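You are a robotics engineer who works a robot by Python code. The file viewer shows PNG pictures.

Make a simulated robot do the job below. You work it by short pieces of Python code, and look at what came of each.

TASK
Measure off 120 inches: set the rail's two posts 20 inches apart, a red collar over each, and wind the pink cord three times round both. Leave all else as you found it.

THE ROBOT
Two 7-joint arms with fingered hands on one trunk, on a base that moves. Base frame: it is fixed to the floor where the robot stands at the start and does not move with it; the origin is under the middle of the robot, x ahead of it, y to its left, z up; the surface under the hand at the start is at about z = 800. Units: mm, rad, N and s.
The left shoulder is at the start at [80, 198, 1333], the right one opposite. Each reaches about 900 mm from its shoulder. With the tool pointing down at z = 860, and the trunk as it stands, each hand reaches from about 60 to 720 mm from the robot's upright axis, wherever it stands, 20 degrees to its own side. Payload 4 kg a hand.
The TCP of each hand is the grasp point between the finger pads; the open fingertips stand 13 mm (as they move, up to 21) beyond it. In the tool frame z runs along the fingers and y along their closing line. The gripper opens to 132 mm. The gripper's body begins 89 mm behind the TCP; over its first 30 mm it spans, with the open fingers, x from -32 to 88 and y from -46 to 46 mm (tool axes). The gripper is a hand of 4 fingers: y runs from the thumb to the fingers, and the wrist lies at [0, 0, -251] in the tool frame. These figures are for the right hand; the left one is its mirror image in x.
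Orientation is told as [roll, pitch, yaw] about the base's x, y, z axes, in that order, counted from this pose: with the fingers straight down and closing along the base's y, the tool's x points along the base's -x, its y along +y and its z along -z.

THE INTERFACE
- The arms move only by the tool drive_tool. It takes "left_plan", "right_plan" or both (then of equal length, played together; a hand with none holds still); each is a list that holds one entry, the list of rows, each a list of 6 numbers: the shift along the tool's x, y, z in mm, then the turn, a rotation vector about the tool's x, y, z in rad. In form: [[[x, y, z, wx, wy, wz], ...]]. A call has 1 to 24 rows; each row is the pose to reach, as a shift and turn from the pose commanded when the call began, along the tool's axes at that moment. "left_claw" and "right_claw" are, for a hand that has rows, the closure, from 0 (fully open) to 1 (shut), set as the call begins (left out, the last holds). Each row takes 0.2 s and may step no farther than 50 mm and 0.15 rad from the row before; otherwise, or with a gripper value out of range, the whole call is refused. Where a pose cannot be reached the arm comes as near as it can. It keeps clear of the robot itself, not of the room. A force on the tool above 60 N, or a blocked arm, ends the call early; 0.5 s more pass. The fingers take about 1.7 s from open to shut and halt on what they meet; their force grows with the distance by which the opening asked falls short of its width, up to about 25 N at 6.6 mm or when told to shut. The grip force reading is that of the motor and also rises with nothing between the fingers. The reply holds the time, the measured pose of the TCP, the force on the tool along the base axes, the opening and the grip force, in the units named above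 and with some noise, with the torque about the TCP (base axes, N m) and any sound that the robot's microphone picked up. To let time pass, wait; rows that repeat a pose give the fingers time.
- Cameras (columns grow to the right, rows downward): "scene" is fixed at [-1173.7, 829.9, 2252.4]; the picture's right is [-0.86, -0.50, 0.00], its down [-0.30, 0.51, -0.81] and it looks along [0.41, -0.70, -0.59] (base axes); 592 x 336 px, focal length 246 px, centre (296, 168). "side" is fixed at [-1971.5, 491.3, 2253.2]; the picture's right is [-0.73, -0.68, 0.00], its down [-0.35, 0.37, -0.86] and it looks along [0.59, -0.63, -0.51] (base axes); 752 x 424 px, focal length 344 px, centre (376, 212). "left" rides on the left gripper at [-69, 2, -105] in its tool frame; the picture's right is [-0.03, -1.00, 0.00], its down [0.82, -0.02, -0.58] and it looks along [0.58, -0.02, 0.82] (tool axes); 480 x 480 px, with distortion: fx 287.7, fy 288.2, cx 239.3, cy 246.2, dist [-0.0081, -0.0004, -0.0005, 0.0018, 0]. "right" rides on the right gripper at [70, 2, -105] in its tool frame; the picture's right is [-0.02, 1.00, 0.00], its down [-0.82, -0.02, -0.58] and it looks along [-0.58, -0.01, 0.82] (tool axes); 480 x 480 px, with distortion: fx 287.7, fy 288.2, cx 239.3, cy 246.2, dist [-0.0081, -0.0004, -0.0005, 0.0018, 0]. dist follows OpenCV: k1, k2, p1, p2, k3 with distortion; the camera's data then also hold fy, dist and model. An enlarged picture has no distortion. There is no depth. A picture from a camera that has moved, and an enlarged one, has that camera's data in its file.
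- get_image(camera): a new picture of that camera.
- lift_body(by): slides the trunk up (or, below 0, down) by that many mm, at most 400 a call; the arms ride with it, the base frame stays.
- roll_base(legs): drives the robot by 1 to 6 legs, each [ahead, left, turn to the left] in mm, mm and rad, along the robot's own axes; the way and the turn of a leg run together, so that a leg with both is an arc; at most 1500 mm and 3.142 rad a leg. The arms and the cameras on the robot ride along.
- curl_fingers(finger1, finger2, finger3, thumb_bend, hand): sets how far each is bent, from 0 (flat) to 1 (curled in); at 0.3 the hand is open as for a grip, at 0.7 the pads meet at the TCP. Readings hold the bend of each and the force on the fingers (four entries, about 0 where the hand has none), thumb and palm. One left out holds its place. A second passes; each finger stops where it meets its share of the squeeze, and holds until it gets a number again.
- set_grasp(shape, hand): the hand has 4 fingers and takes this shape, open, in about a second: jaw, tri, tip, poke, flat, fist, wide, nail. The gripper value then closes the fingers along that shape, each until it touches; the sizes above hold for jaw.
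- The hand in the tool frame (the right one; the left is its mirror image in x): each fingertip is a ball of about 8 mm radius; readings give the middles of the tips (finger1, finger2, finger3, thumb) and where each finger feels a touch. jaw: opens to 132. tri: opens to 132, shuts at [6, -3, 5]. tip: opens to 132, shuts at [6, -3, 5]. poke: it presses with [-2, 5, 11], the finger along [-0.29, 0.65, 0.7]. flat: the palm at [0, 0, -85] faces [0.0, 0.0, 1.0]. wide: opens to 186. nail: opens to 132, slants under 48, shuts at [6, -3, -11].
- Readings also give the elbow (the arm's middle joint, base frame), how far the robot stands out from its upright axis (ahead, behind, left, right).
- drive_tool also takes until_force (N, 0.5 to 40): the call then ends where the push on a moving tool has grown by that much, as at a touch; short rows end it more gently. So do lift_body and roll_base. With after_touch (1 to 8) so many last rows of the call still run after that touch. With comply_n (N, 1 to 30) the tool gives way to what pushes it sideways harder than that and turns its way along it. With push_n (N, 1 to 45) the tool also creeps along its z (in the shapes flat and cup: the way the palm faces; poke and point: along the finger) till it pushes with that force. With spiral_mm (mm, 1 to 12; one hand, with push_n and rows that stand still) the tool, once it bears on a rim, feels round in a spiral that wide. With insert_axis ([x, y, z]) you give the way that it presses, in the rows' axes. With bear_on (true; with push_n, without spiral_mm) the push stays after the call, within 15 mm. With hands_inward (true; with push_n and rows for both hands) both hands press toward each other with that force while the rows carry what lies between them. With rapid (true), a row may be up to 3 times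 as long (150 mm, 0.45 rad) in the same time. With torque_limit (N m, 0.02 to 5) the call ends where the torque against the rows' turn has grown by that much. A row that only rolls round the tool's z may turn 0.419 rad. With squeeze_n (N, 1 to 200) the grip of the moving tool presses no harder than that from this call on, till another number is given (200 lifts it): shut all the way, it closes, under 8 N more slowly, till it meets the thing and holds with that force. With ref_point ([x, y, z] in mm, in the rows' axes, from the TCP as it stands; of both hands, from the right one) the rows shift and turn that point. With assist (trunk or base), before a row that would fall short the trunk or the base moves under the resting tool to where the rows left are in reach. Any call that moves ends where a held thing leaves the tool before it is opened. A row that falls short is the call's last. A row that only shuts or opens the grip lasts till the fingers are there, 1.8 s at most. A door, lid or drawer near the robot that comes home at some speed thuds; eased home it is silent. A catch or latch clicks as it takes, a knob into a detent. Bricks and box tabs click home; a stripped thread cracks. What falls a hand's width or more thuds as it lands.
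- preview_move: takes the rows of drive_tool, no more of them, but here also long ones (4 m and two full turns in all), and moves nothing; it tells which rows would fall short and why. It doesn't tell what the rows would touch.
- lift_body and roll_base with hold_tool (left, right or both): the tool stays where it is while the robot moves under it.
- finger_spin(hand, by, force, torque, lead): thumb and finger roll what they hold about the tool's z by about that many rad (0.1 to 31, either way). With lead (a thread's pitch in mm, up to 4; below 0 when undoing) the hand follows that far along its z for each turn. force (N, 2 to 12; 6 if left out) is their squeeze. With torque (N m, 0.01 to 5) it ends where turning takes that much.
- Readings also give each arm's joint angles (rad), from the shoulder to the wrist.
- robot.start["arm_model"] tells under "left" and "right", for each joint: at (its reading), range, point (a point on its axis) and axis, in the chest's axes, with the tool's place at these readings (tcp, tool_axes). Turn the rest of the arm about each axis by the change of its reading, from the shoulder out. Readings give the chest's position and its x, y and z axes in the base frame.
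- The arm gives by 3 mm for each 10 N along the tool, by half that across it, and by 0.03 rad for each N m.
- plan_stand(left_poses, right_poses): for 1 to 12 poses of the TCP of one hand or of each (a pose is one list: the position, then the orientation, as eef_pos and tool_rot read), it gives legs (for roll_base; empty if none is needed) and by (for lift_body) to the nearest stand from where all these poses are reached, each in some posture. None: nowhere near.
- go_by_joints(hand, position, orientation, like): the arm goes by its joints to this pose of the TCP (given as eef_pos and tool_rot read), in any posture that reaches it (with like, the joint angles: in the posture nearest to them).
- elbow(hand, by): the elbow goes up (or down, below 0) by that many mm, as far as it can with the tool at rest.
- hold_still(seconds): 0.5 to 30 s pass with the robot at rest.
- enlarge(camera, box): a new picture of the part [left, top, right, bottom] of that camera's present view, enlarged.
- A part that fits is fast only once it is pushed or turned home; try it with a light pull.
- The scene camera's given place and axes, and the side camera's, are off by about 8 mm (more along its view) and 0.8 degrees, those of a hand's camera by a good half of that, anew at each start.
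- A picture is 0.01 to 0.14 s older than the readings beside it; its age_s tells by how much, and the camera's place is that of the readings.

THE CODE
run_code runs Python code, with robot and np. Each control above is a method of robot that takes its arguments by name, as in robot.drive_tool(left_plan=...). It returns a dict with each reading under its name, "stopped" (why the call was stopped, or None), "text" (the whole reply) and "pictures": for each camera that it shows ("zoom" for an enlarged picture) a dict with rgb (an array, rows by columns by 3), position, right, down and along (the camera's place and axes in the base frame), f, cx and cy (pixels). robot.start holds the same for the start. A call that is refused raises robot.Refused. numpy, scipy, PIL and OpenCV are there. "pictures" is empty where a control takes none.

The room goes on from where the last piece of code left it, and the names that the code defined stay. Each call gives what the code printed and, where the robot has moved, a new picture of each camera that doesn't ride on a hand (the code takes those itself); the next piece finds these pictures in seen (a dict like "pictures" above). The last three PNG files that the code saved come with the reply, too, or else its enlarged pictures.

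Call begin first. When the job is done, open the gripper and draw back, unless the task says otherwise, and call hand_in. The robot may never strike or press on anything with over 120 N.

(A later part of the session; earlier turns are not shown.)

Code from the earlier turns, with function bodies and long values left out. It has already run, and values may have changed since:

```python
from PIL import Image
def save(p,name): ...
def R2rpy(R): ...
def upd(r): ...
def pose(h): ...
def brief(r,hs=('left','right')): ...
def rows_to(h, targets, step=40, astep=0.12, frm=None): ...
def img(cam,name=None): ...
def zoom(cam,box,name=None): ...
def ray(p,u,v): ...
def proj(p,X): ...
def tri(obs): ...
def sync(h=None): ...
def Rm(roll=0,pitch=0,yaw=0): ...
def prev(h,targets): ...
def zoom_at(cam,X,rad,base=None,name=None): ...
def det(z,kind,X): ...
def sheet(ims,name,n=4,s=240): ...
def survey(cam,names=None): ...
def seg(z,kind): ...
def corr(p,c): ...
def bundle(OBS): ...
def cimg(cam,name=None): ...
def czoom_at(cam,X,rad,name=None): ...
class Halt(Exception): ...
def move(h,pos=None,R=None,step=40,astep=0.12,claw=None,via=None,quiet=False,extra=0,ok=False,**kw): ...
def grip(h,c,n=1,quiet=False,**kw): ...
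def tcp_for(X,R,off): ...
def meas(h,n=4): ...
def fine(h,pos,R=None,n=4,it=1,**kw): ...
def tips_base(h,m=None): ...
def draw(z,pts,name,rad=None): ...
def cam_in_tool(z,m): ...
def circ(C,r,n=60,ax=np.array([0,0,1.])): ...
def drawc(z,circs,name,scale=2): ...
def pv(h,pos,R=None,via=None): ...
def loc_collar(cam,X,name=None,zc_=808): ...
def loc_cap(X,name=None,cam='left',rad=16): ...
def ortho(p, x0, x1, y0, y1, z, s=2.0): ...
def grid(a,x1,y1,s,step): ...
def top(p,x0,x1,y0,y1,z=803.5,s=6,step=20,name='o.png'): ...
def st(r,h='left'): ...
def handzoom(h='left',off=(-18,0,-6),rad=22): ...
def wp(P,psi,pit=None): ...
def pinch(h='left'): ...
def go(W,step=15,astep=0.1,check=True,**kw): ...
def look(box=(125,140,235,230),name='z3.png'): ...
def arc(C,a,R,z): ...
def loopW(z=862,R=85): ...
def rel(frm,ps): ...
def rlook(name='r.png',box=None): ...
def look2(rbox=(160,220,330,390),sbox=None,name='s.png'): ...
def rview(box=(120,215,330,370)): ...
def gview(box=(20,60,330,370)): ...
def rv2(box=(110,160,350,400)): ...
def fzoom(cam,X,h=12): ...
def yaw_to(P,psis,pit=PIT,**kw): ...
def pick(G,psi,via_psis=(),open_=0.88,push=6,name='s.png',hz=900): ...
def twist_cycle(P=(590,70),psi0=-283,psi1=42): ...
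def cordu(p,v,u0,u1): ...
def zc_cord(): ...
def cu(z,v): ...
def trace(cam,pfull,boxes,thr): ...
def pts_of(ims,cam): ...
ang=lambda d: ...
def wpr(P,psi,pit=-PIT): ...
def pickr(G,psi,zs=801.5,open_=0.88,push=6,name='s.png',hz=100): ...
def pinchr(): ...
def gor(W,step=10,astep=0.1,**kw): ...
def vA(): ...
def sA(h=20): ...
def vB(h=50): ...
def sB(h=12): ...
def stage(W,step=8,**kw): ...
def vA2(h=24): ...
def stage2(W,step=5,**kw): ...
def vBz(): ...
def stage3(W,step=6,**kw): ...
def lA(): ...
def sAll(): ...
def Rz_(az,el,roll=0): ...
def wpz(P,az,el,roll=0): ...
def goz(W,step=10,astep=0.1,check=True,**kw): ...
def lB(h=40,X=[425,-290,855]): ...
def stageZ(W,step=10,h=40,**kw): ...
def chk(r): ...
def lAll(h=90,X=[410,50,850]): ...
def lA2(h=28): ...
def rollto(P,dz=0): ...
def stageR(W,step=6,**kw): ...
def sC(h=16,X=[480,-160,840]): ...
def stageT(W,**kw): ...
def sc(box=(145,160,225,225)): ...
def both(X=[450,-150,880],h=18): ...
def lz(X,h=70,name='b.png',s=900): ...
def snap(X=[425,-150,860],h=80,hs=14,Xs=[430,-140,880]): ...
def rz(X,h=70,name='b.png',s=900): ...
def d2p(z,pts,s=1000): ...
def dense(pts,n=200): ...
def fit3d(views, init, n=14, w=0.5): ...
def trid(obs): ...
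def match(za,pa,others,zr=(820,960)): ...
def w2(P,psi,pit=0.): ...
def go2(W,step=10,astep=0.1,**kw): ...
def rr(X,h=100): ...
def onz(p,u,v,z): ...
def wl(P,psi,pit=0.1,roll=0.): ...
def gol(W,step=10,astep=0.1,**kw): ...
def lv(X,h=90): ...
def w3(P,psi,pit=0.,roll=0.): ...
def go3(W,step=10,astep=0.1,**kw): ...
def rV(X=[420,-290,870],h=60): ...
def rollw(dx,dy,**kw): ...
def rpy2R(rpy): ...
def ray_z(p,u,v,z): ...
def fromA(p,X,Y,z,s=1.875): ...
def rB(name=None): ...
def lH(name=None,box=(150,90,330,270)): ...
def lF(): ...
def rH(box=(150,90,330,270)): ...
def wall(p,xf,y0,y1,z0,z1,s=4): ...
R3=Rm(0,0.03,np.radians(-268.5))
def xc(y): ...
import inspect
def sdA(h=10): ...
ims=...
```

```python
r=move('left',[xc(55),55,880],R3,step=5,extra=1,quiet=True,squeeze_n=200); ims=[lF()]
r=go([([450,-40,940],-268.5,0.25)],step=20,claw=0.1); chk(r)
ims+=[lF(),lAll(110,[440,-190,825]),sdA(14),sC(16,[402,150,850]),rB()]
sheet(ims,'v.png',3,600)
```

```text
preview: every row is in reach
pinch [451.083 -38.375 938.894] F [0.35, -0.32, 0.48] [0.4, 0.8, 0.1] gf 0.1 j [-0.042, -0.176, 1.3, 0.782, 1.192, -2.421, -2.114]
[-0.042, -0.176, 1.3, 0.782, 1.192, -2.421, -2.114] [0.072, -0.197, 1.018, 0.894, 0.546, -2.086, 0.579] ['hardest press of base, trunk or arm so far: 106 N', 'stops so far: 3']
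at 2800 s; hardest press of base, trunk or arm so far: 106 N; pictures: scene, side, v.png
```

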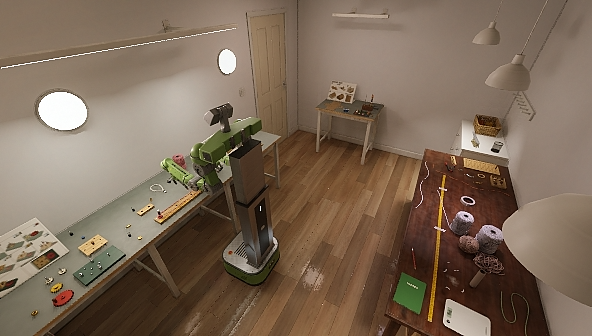

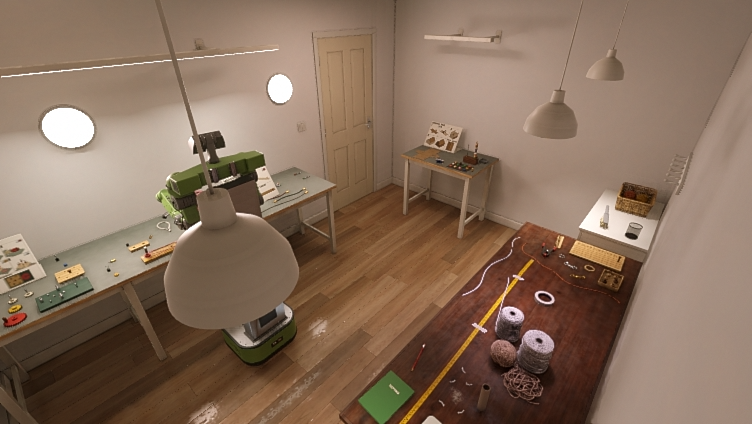

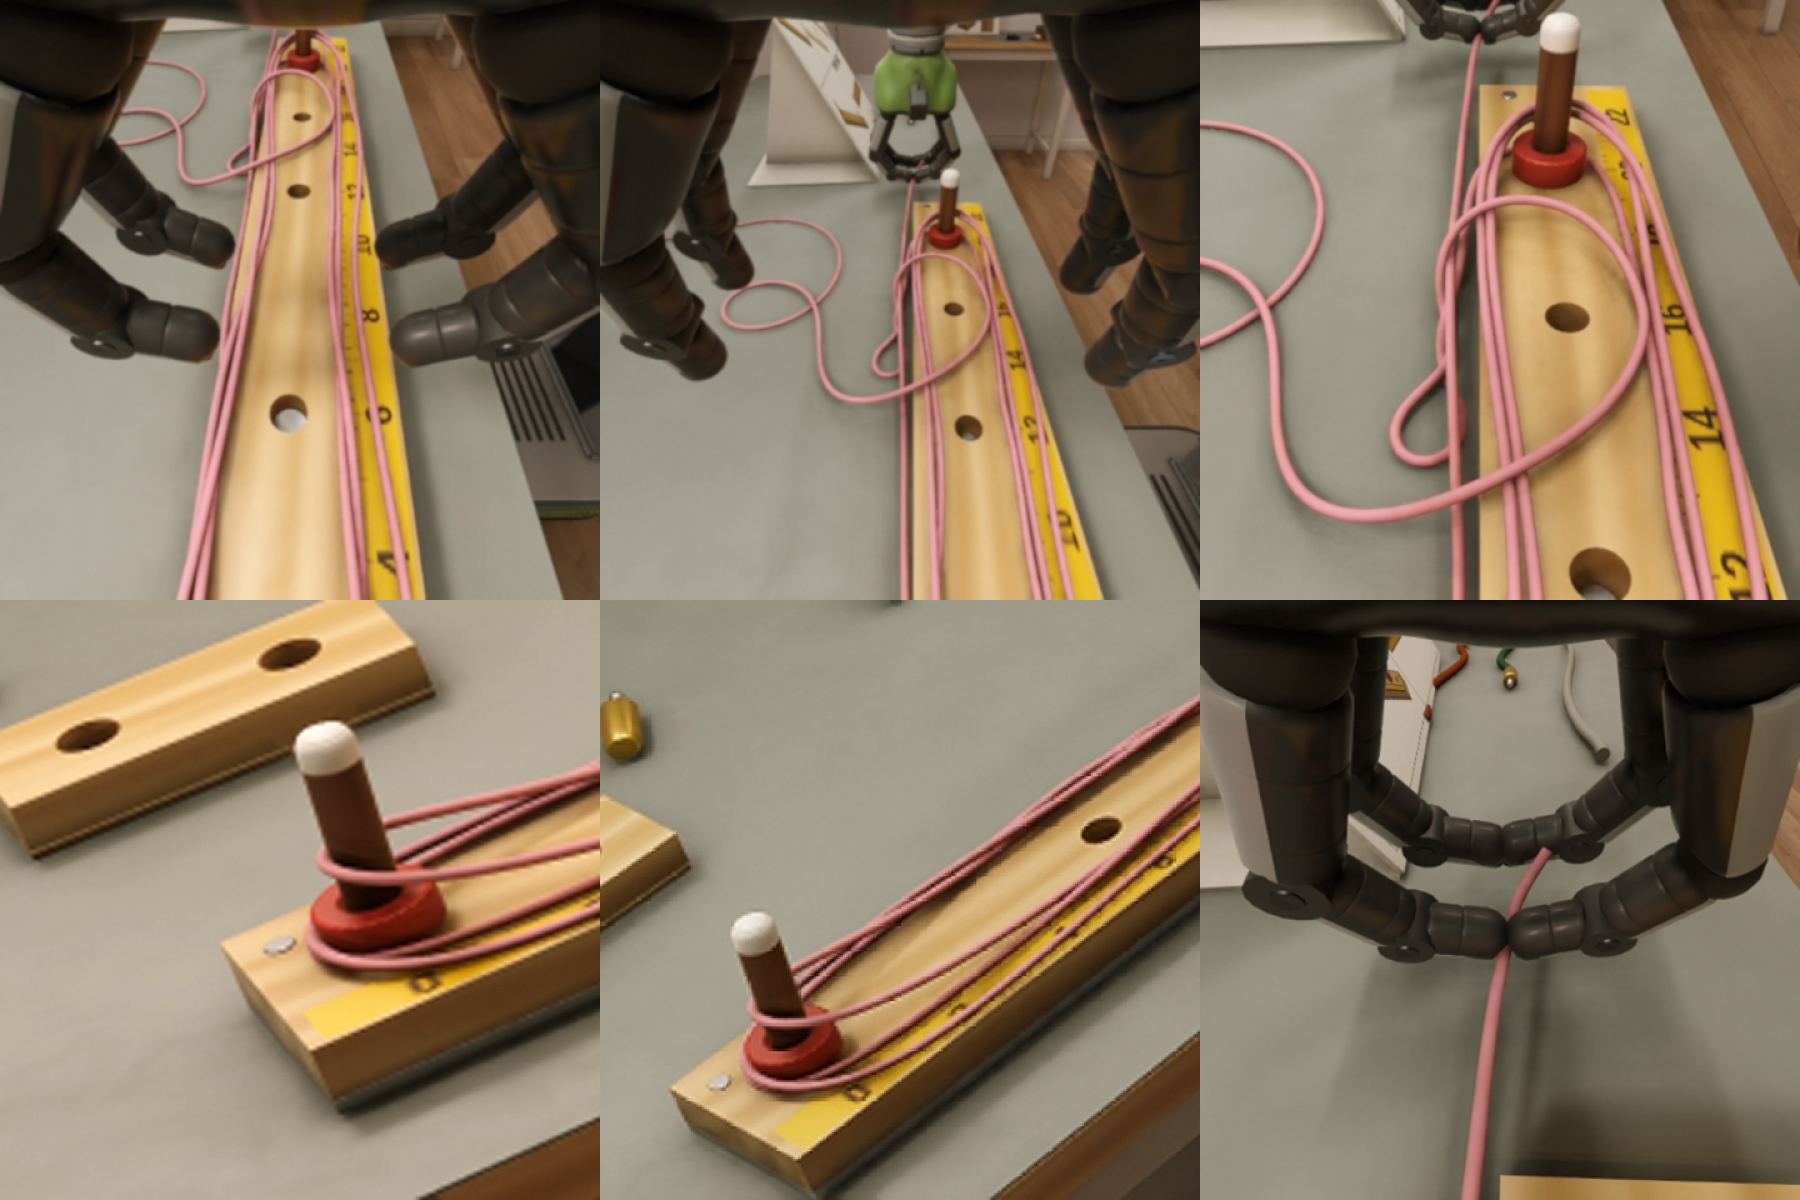

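```python
r=go([([490,-120,915],-285,0.35)],step=20,claw=0.1); chk(r)
pA=cimg('left')
a=lF(); b=lAll(70,[435,-255,835]); c=lAll(90,[450,-180,815])
Image.fromarray(a).resize((900,900)).save('a.png')
sheet([b,c],'v.png',2,800)
```

```text
preview: every row is in reach
pinch [ 490.811 -119.091  914.265] F [0.17, -0.33, 0.22] [0.1, -0.4, 1.2] gf 0.0 j [-0.159, 0.15, 1.007, 0.632, 1.204, -2.307, -2.363]
[-0.159, 0.15, 1.007, 0.632, 1.204, -2.307, -2.363] [0.072, -0.199, 1.018, 0.894, 0.546, -2.086, 0.579] ['hardest press of base, trunk or arm so far: 106 N', 'stops so far: 3']
at 2802 s; hardest press of base, trunk or arm so far: 106 N; pictures: scene, side, a.png, v.png
```

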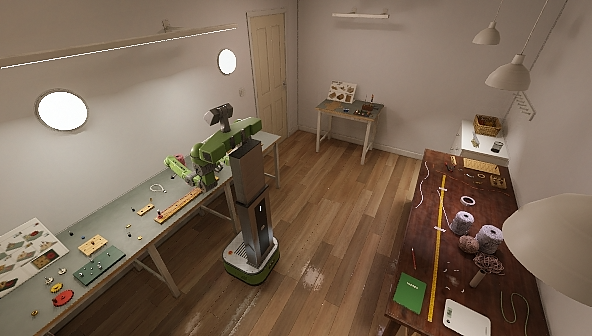

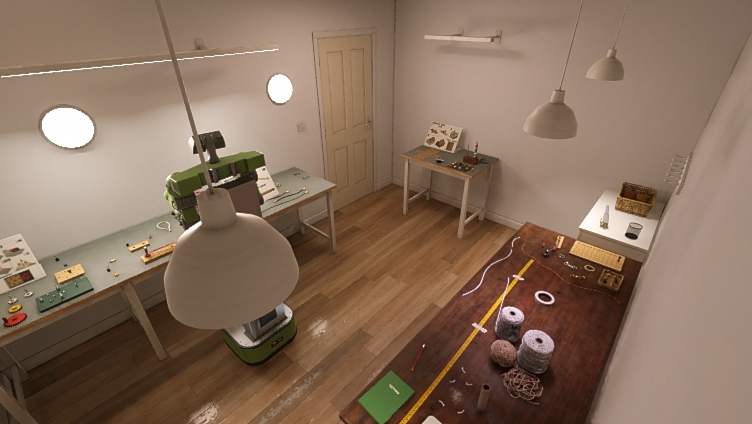

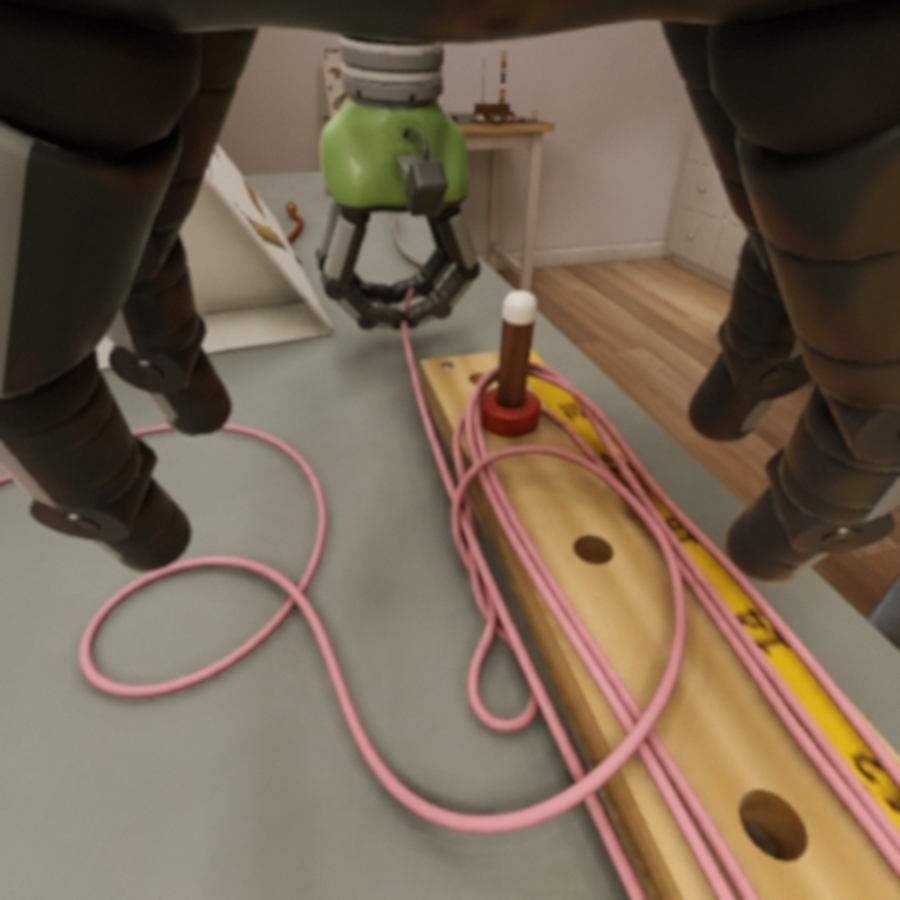

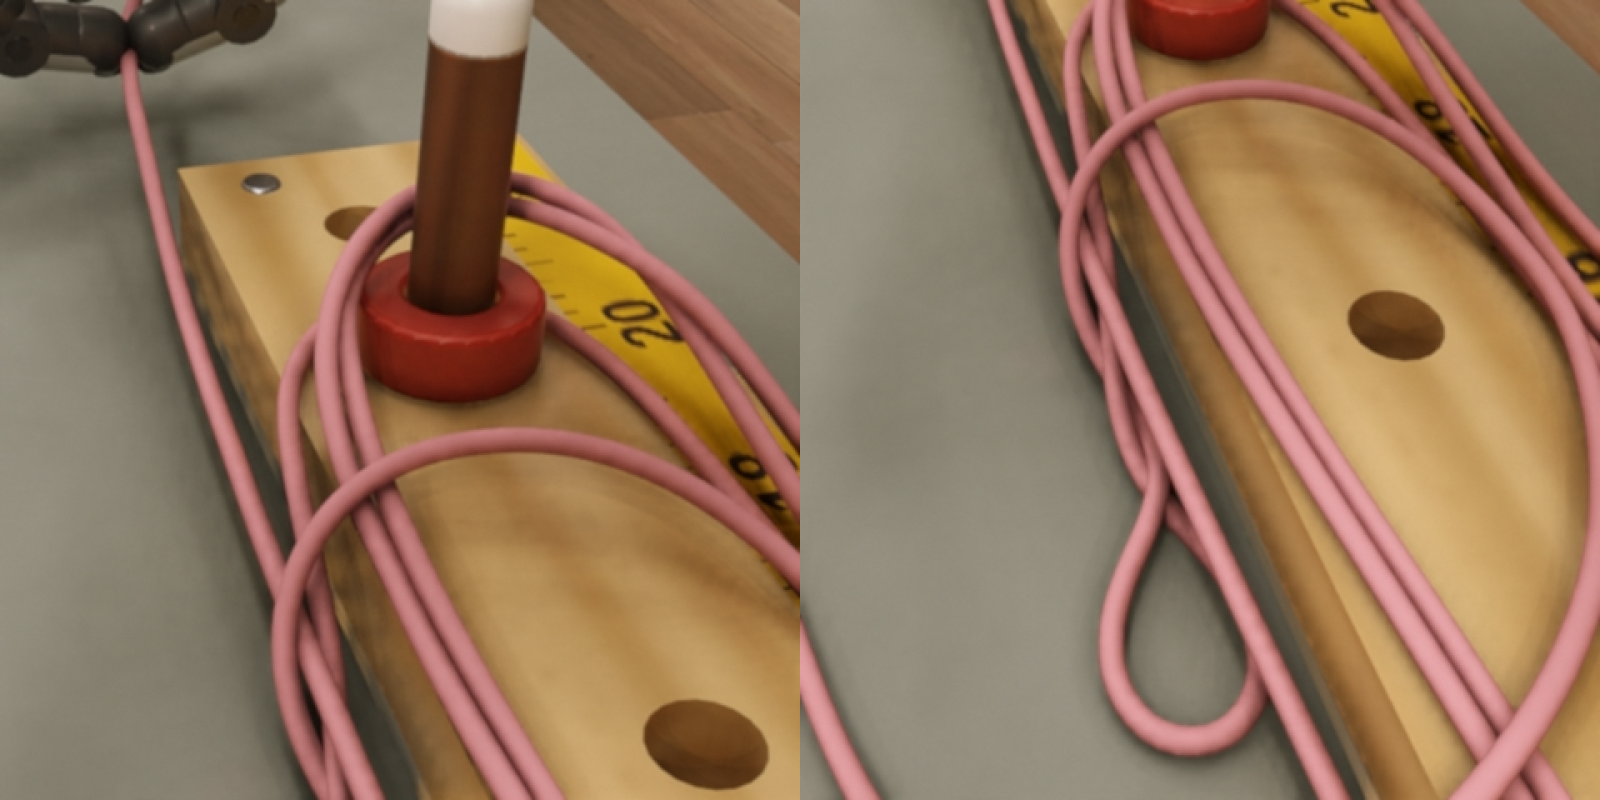

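```python
r=go([([470,-90,935],-255,0.1)],step=15,claw=0.1); chk(r)
pB=cimg('left')
ims=[]
for z in (815,825,835):
    a=ortho(pA,380,540,-240,-80,z,4); b=ortho(pB,380,540,-240,-80,z,4)
    ims.append(grid((a.astype(float)*0.5+b*0.5).astype(np.uint8),540,-80,4,20))
sheet(ims,'v.png',3,640); Image.fromarray(lF()).resize((900,900)).save('a.png')
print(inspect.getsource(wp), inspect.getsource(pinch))
```

```text
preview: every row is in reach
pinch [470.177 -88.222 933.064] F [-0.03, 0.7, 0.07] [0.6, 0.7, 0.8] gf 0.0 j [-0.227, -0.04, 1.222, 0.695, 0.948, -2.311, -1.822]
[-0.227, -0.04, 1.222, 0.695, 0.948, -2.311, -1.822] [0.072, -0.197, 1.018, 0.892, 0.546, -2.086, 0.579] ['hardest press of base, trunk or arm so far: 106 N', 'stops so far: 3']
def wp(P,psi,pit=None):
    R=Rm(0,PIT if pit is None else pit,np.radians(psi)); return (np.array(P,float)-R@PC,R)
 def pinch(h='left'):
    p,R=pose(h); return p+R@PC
at 2803 s; hardest press of base, trunk or arm so far: 106 N; pictures: scene, side, v.png, a.png
```

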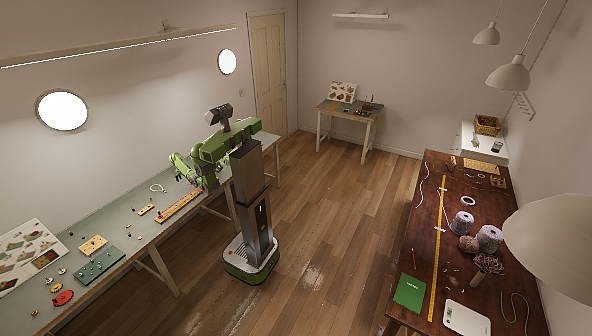

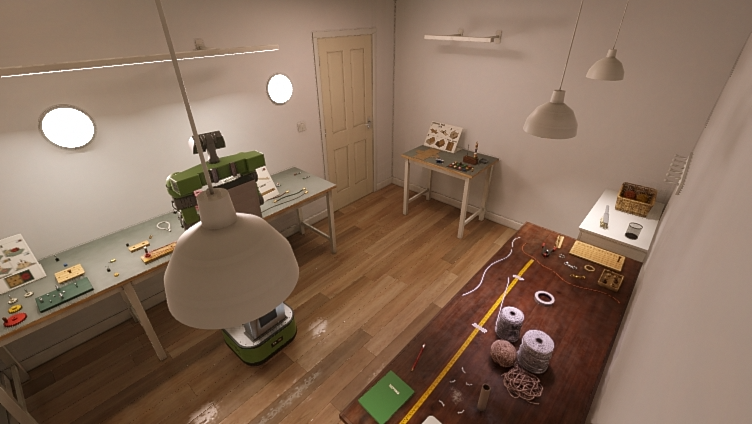

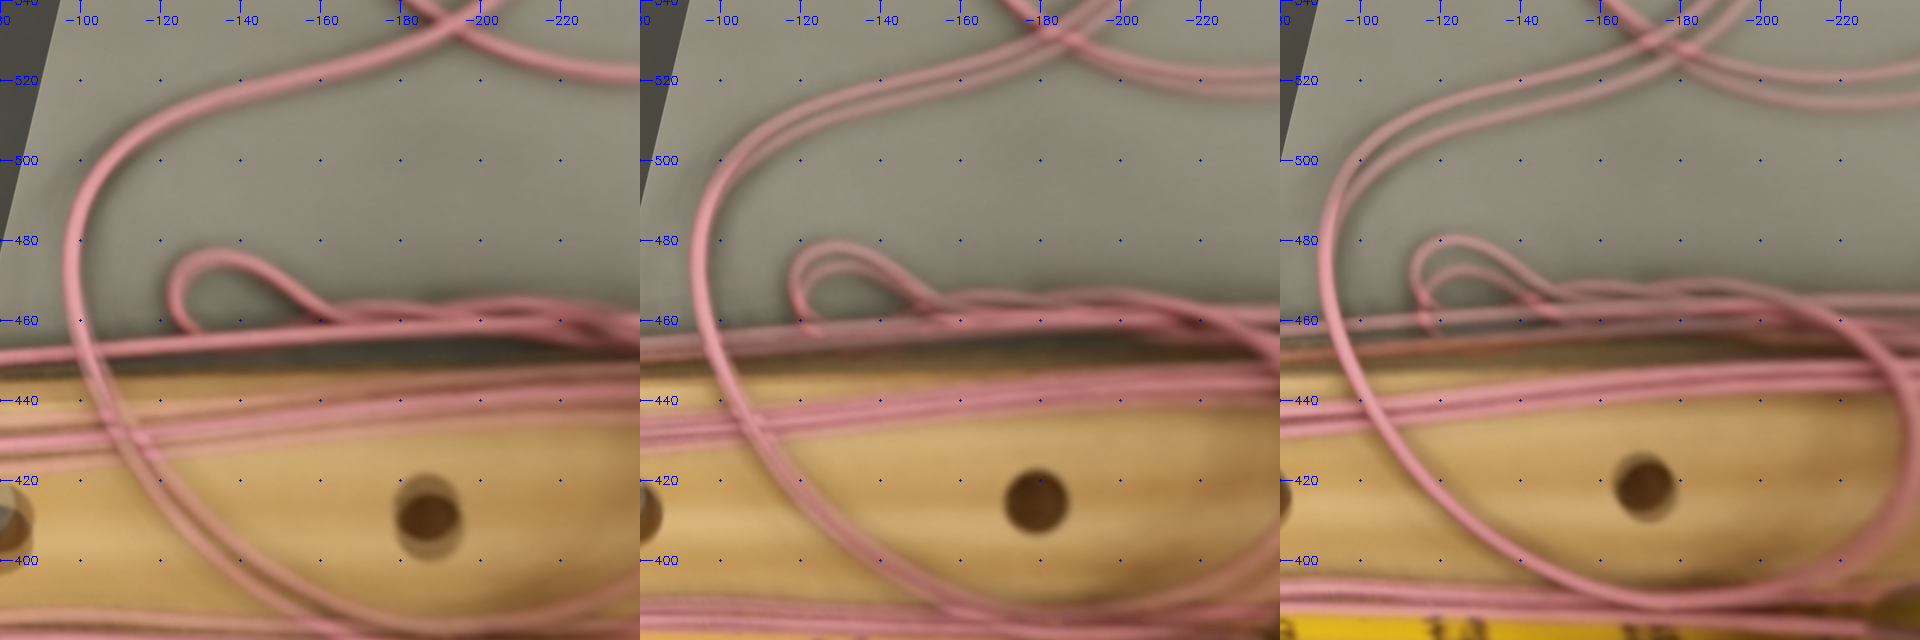

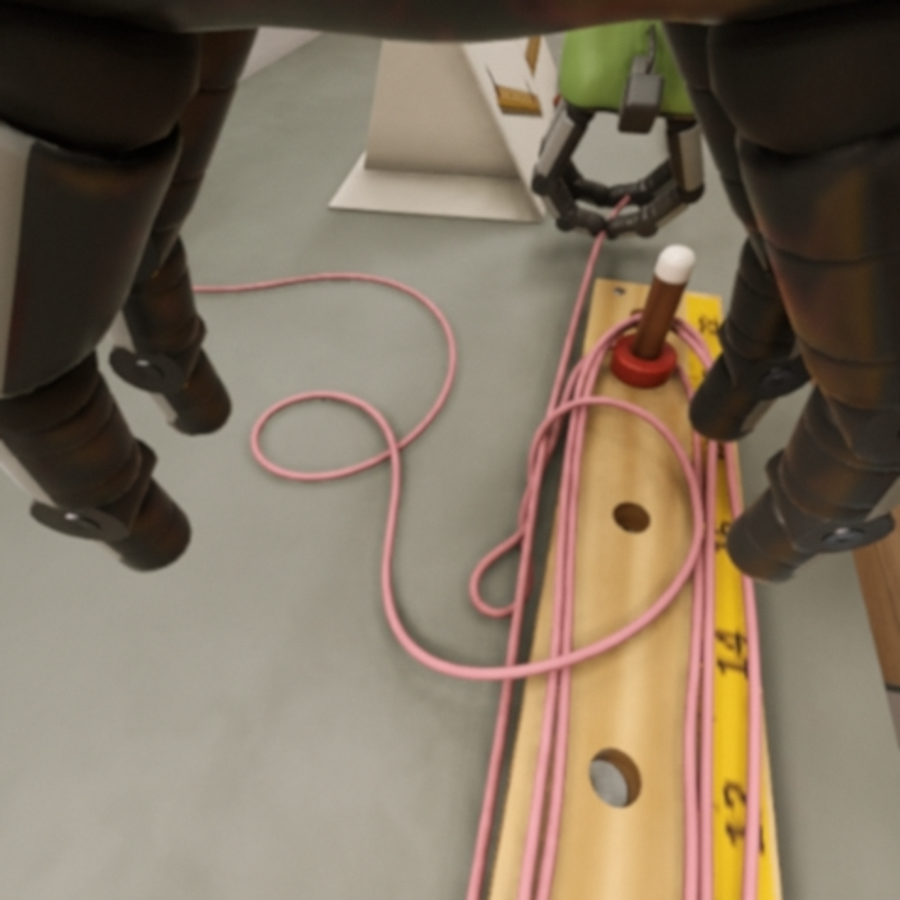

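```python
r=go([([470,-70,945],-215,0.2),([450,-80,935],-170,0.3)],step=15,claw=0.3); chk(r)
pC=cimg('left'); a=lF()
top(pC,440,760,-200,120,z=805,s=2.5,name='o.png')
Image.fromarray(a).resize((800,800)).save('a.png')
```

```text
preview: every row is in reach
pinch [450.083 -79.201 934.242] F [-0.2, 0.0, 0.32] [0.2, -1.3, -0.4] gf 0.0 j [-0.284, -0.4, 1.436, 0.869, 0.539, -1.995, -0.527]
[-0.284, -0.4, 1.436, 0.869, 0.539, -1.995, -0.527] [0.072, -0.201, 1.028, 0.894, 0.555, -2.1, 0.586] ['hardest press of base, trunk or arm so far: 106 N', 'stops so far: 3']
at 2807 s; hardest press of base, trunk or arm so far: 106 N; pictures: scene, side, o.png, a.png
```

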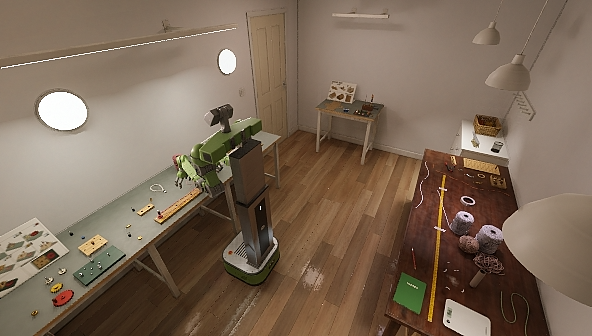

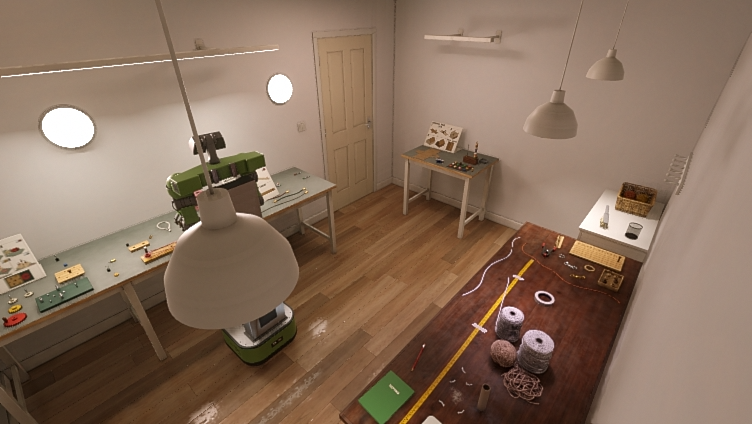

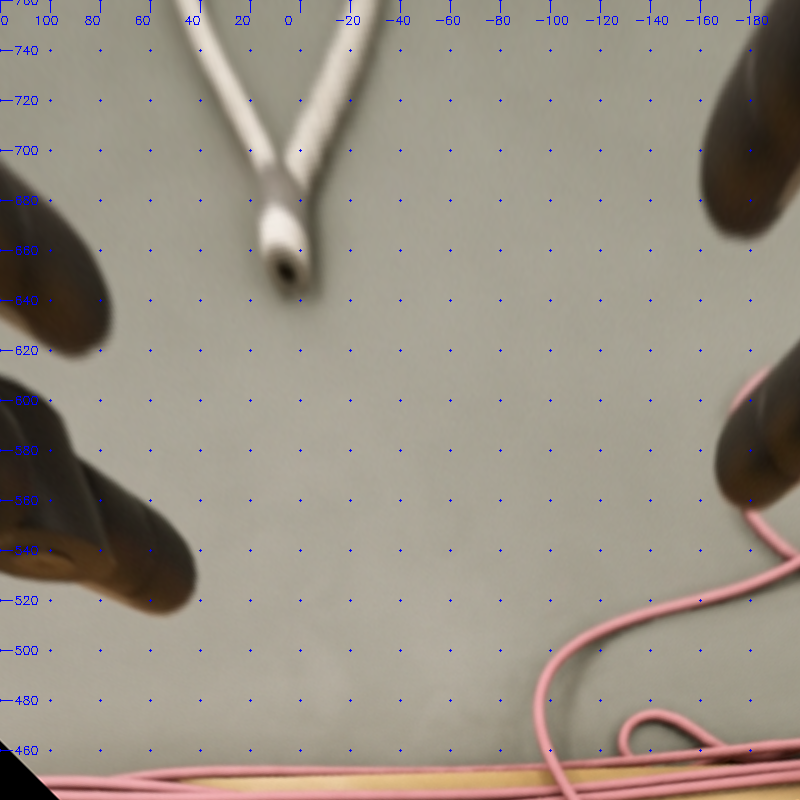

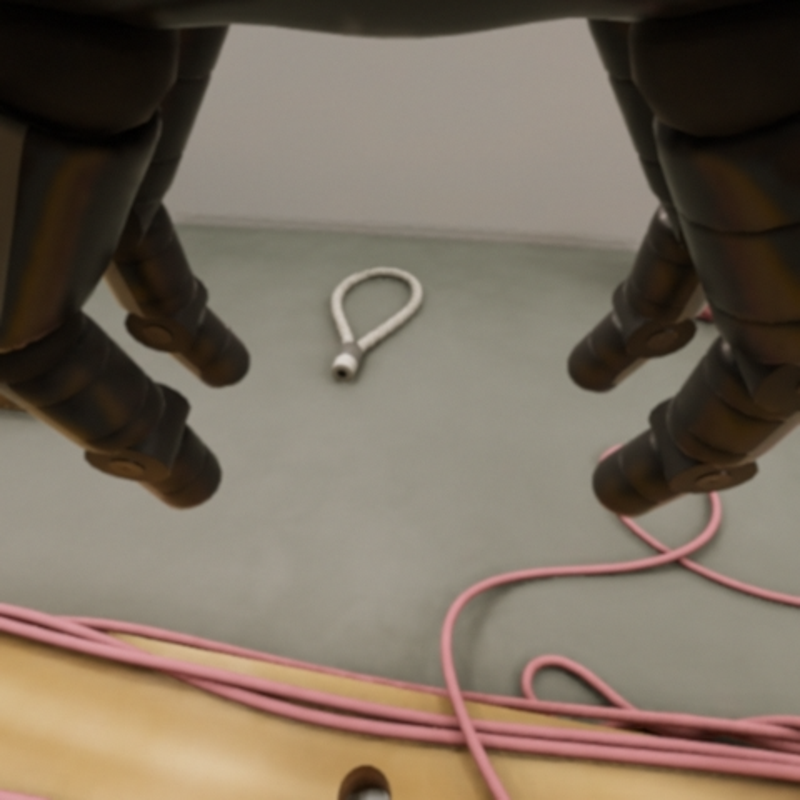

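```python
r=go([([470,-70,945],-215,0.2),([460,-100,930],-270,0.3),([420,-120,905],-305,0.4)],step=15,claw=0.3); chk(r)
grip('left',0.86,n=9,quiet=True)
p1=cimg('left')
r=go([([409,-125,865],-305,0.4)],step=8,until_force=3); chk(r)
p2=cimg('left')
ims=[]
for z in (832,838,844):
    a=ortho(p1,370,450,-170,-90,z,8); b=ortho(p2,370,450,-170,-90,z,8)
    ims.append(grid((a.astype(float)*0.5+b*0.5).astype(np.uint8),450,-90,8,10))
sheet(ims+[lF(),lH()],'v.png',3,640)
```

```text
preview: every row is in reach
pinch [ 420.738 -119.973  903.209] F [-0.39, -0.3, -0.14] [-0.7, -0.7, 0.4] gf 0.0 j [-0.169, -0.089, 1.208, 0.667, 1.405, -2.553, -2.494]
[-0.169, -0.089, 1.208, 0.667, 1.405, -2.553, -2.494] [0.072, -0.201, 1.03, 0.895, 0.555, -2.1, 0.586] ['hardest press of base, trunk or arm so far: 106 N', 'stops so far: 3']
preview: every row is in reach
pinch [ 409.809 -125.449  863.309] F [0.1, 0.08, -0.04] [-0.1, 0.1, 0.0] gf 0.0 j [-0.185, -0.113, 1.086, 0.757, 1.309, -2.435, -2.588]
[-0.185, -0.113, 1.086, 0.757, 1.309, -2.435, -2.588] [0.072, -0.201, 1.028, 0.894, 0.555, -2.1, 0.586] ['hardest press of base, trunk or arm so far: 106 N', 'stops so far: 3']
at 2819 s; hardest press of base, trunk or arm so far: 106 N; pictures: scene, side, v.png
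```

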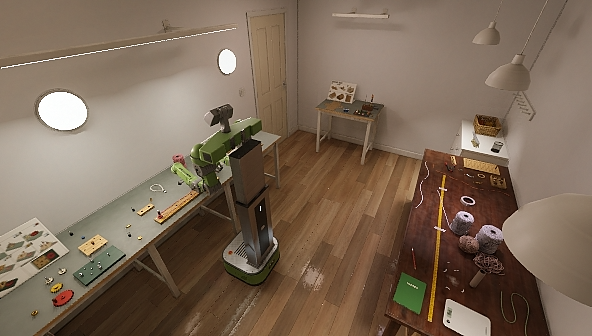

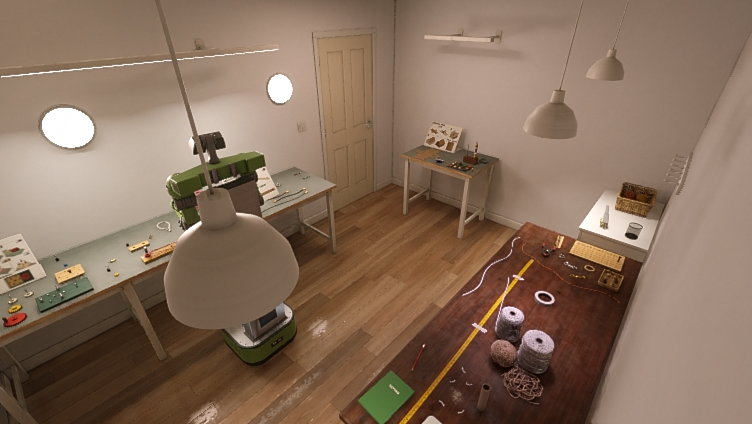

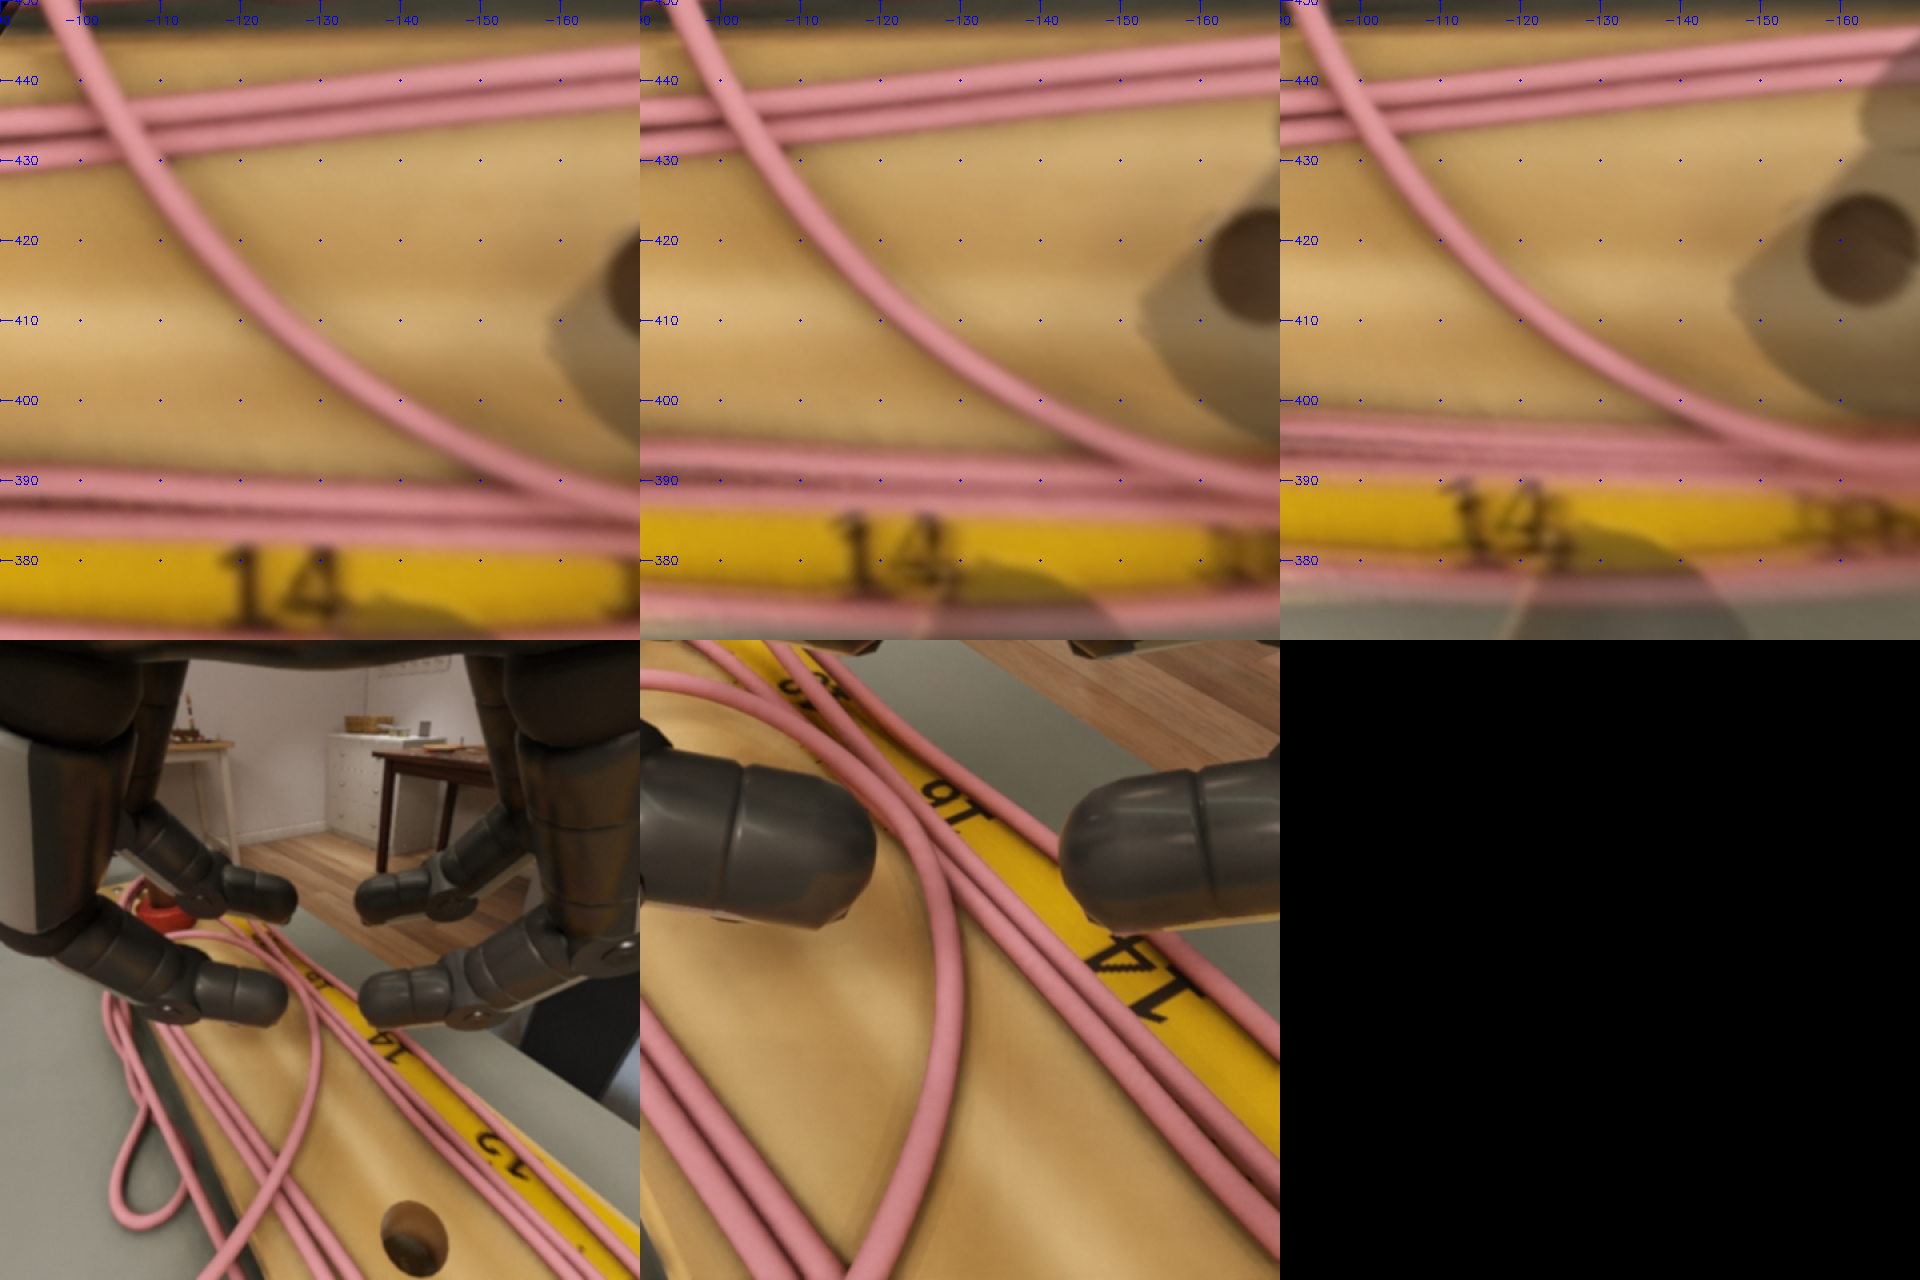

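```python
r=go([([409.5,-123.5,841],-305,0.4)],step=4,until_force=2.5,ok=True)
sheet([lF(),lH()],'v.png',2,700)
```

```text
preview: every row is in reach
pinch [ 409.309 -123.649  839.609] F [0.07, 0.15, 0.26] [0.6, -0.1, 0.1] gf 0.1 j [-0.18, -0.087, 0.995, 0.78, 1.25, -2.361, -2.663]
at 2821 s; hardest press of base, trunk or arm so far: 106 N; pictures: scene, side, v.png
```

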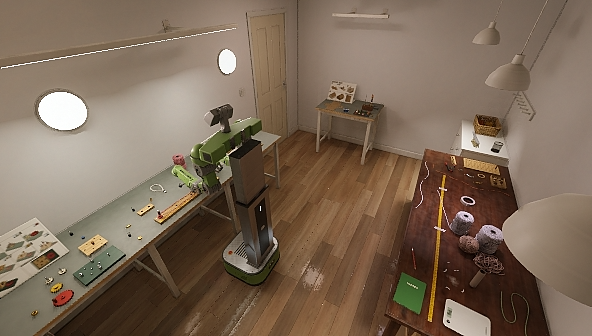

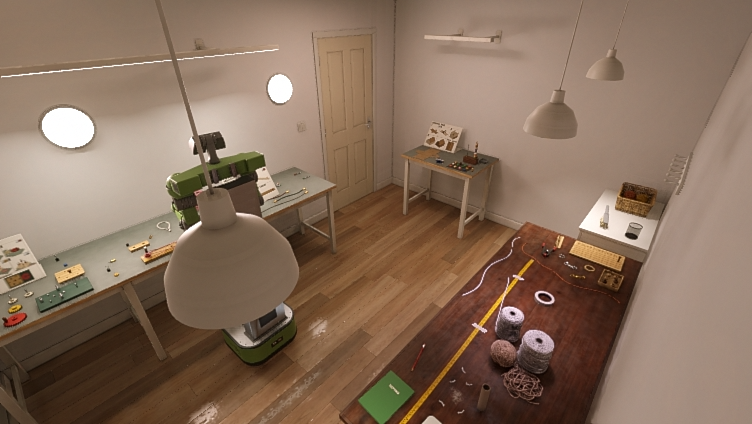

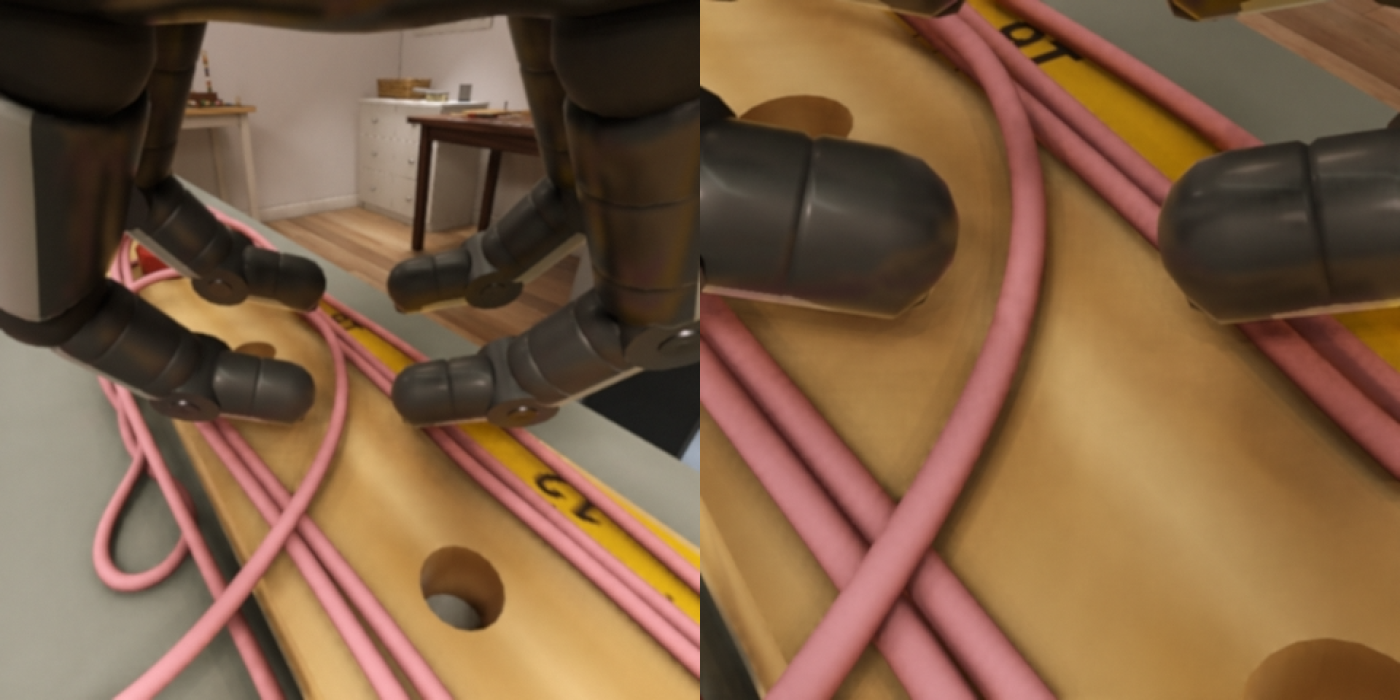

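```python
r=go([([411.5,-124.5,839.2],-305,0.4)],step=2,until_force=2.5,ok=True)
r=grip('left',1.0,n=13,squeeze_n=5,quiet=True)
for sq in (12,200): r=grip('left',1.0,n=5,squeeze_n=sq,quiet=True)
print(r['left_fingertips'],r['left_grasp_force']); a=lH()
r=go([([413,-124,852],-305,0.4)],step=3,until_force=2.5,ok=True)
sheet([a,lH(),lF()],'v.png',3,640)
```

```text
preview: every row is in reach
pinch [ 412.509 -122.949  837.409] F [0.25, 0.25, -0.25] [0.6, -0.2, 0.3] gf 0.0 j [-0.182, -0.072, 0.979, 0.773, 1.243, -2.351, -2.67]
[[-17.7, 5.0, -12.1], [17.1, 5.6, -10.9], [18.6, -4.1, -11.8], [-18.5, -4.5, -12.3]] 25.1
preview: every row is in reach
pinch [ 415.209 -123.249  851.409] F [0.13, 0.0, 0.02] [-0.8, -0.2, 0.5] gf 24.9 j [-0.18, -0.077, 1.023, 0.757, 1.274, -2.393, -2.635]
at 2829 s; hardest press of base, trunk or arm so far: 106 N; pictures: scene, side, v.png
```

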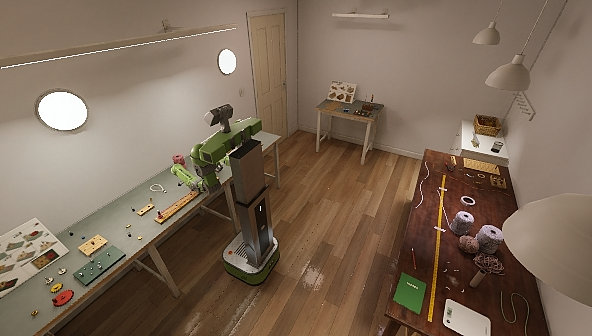

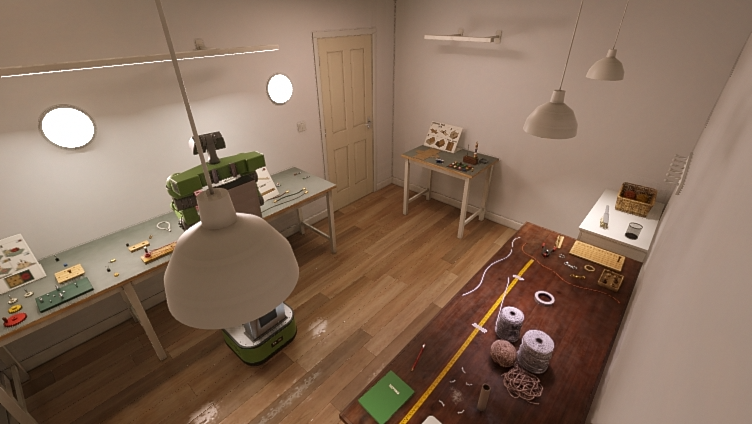

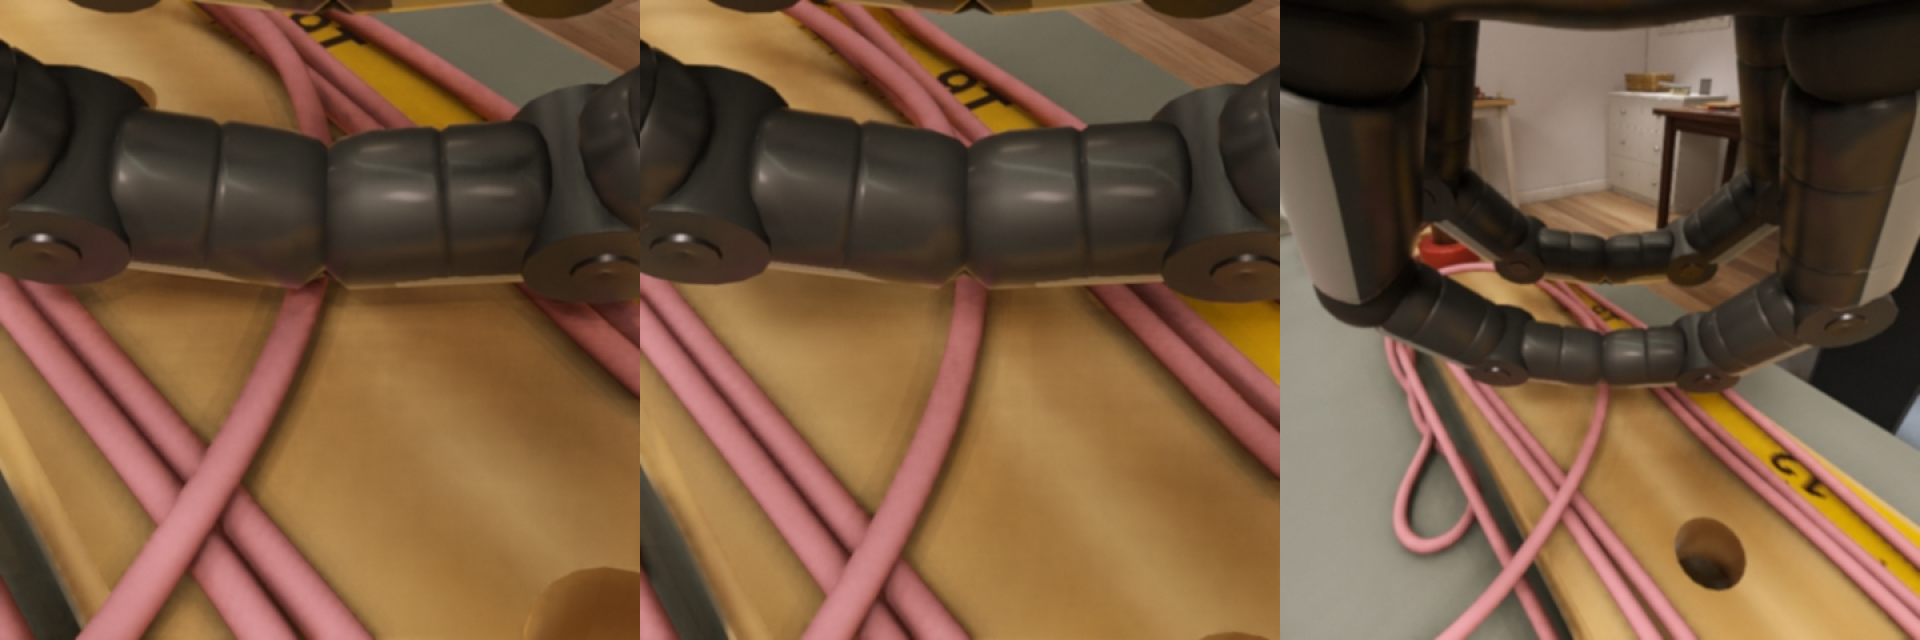

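```python
grip('left',0.89,n=5,quiet=True)
r=go([([411.5,-124.5,842],-305,0.4)],step=3,until_force=2.5,ok=True)
r=go([([411.5,-124.5,835.5],-305,0.4)],step=1.5,until_force=2.0,ok=True); print(r['left_finger forces'])
a=lH(); b=lF()
sheet([a,b],'v.png',2,700)
```

```text
preview: every row is in reach
pinch [ 412.309 -123.349  840.909] F [0.17, 0.17, -0.37] [-1.2, -0.2, 0.8] gf 0.1 j [-0.18, -0.077, 0.993, 0.771, 1.251, -2.363, -2.662]
preview: every row is in reach
pinch [ 413.602 -123.342  835.713] F [-0.23, 0.31, 0.04] [-0.4, -0.6, 0.4] gf 0.0 j [-0.182, -0.068, 0.969, 0.775, 1.236, -2.34, -2.681]
[0.0, 0.0, 0.0, 0.1, 0.0, 0.0]
at 2834 s; hardest press of base, trunk or arm so far: 106 N; pictures: scene, side, v.png
```

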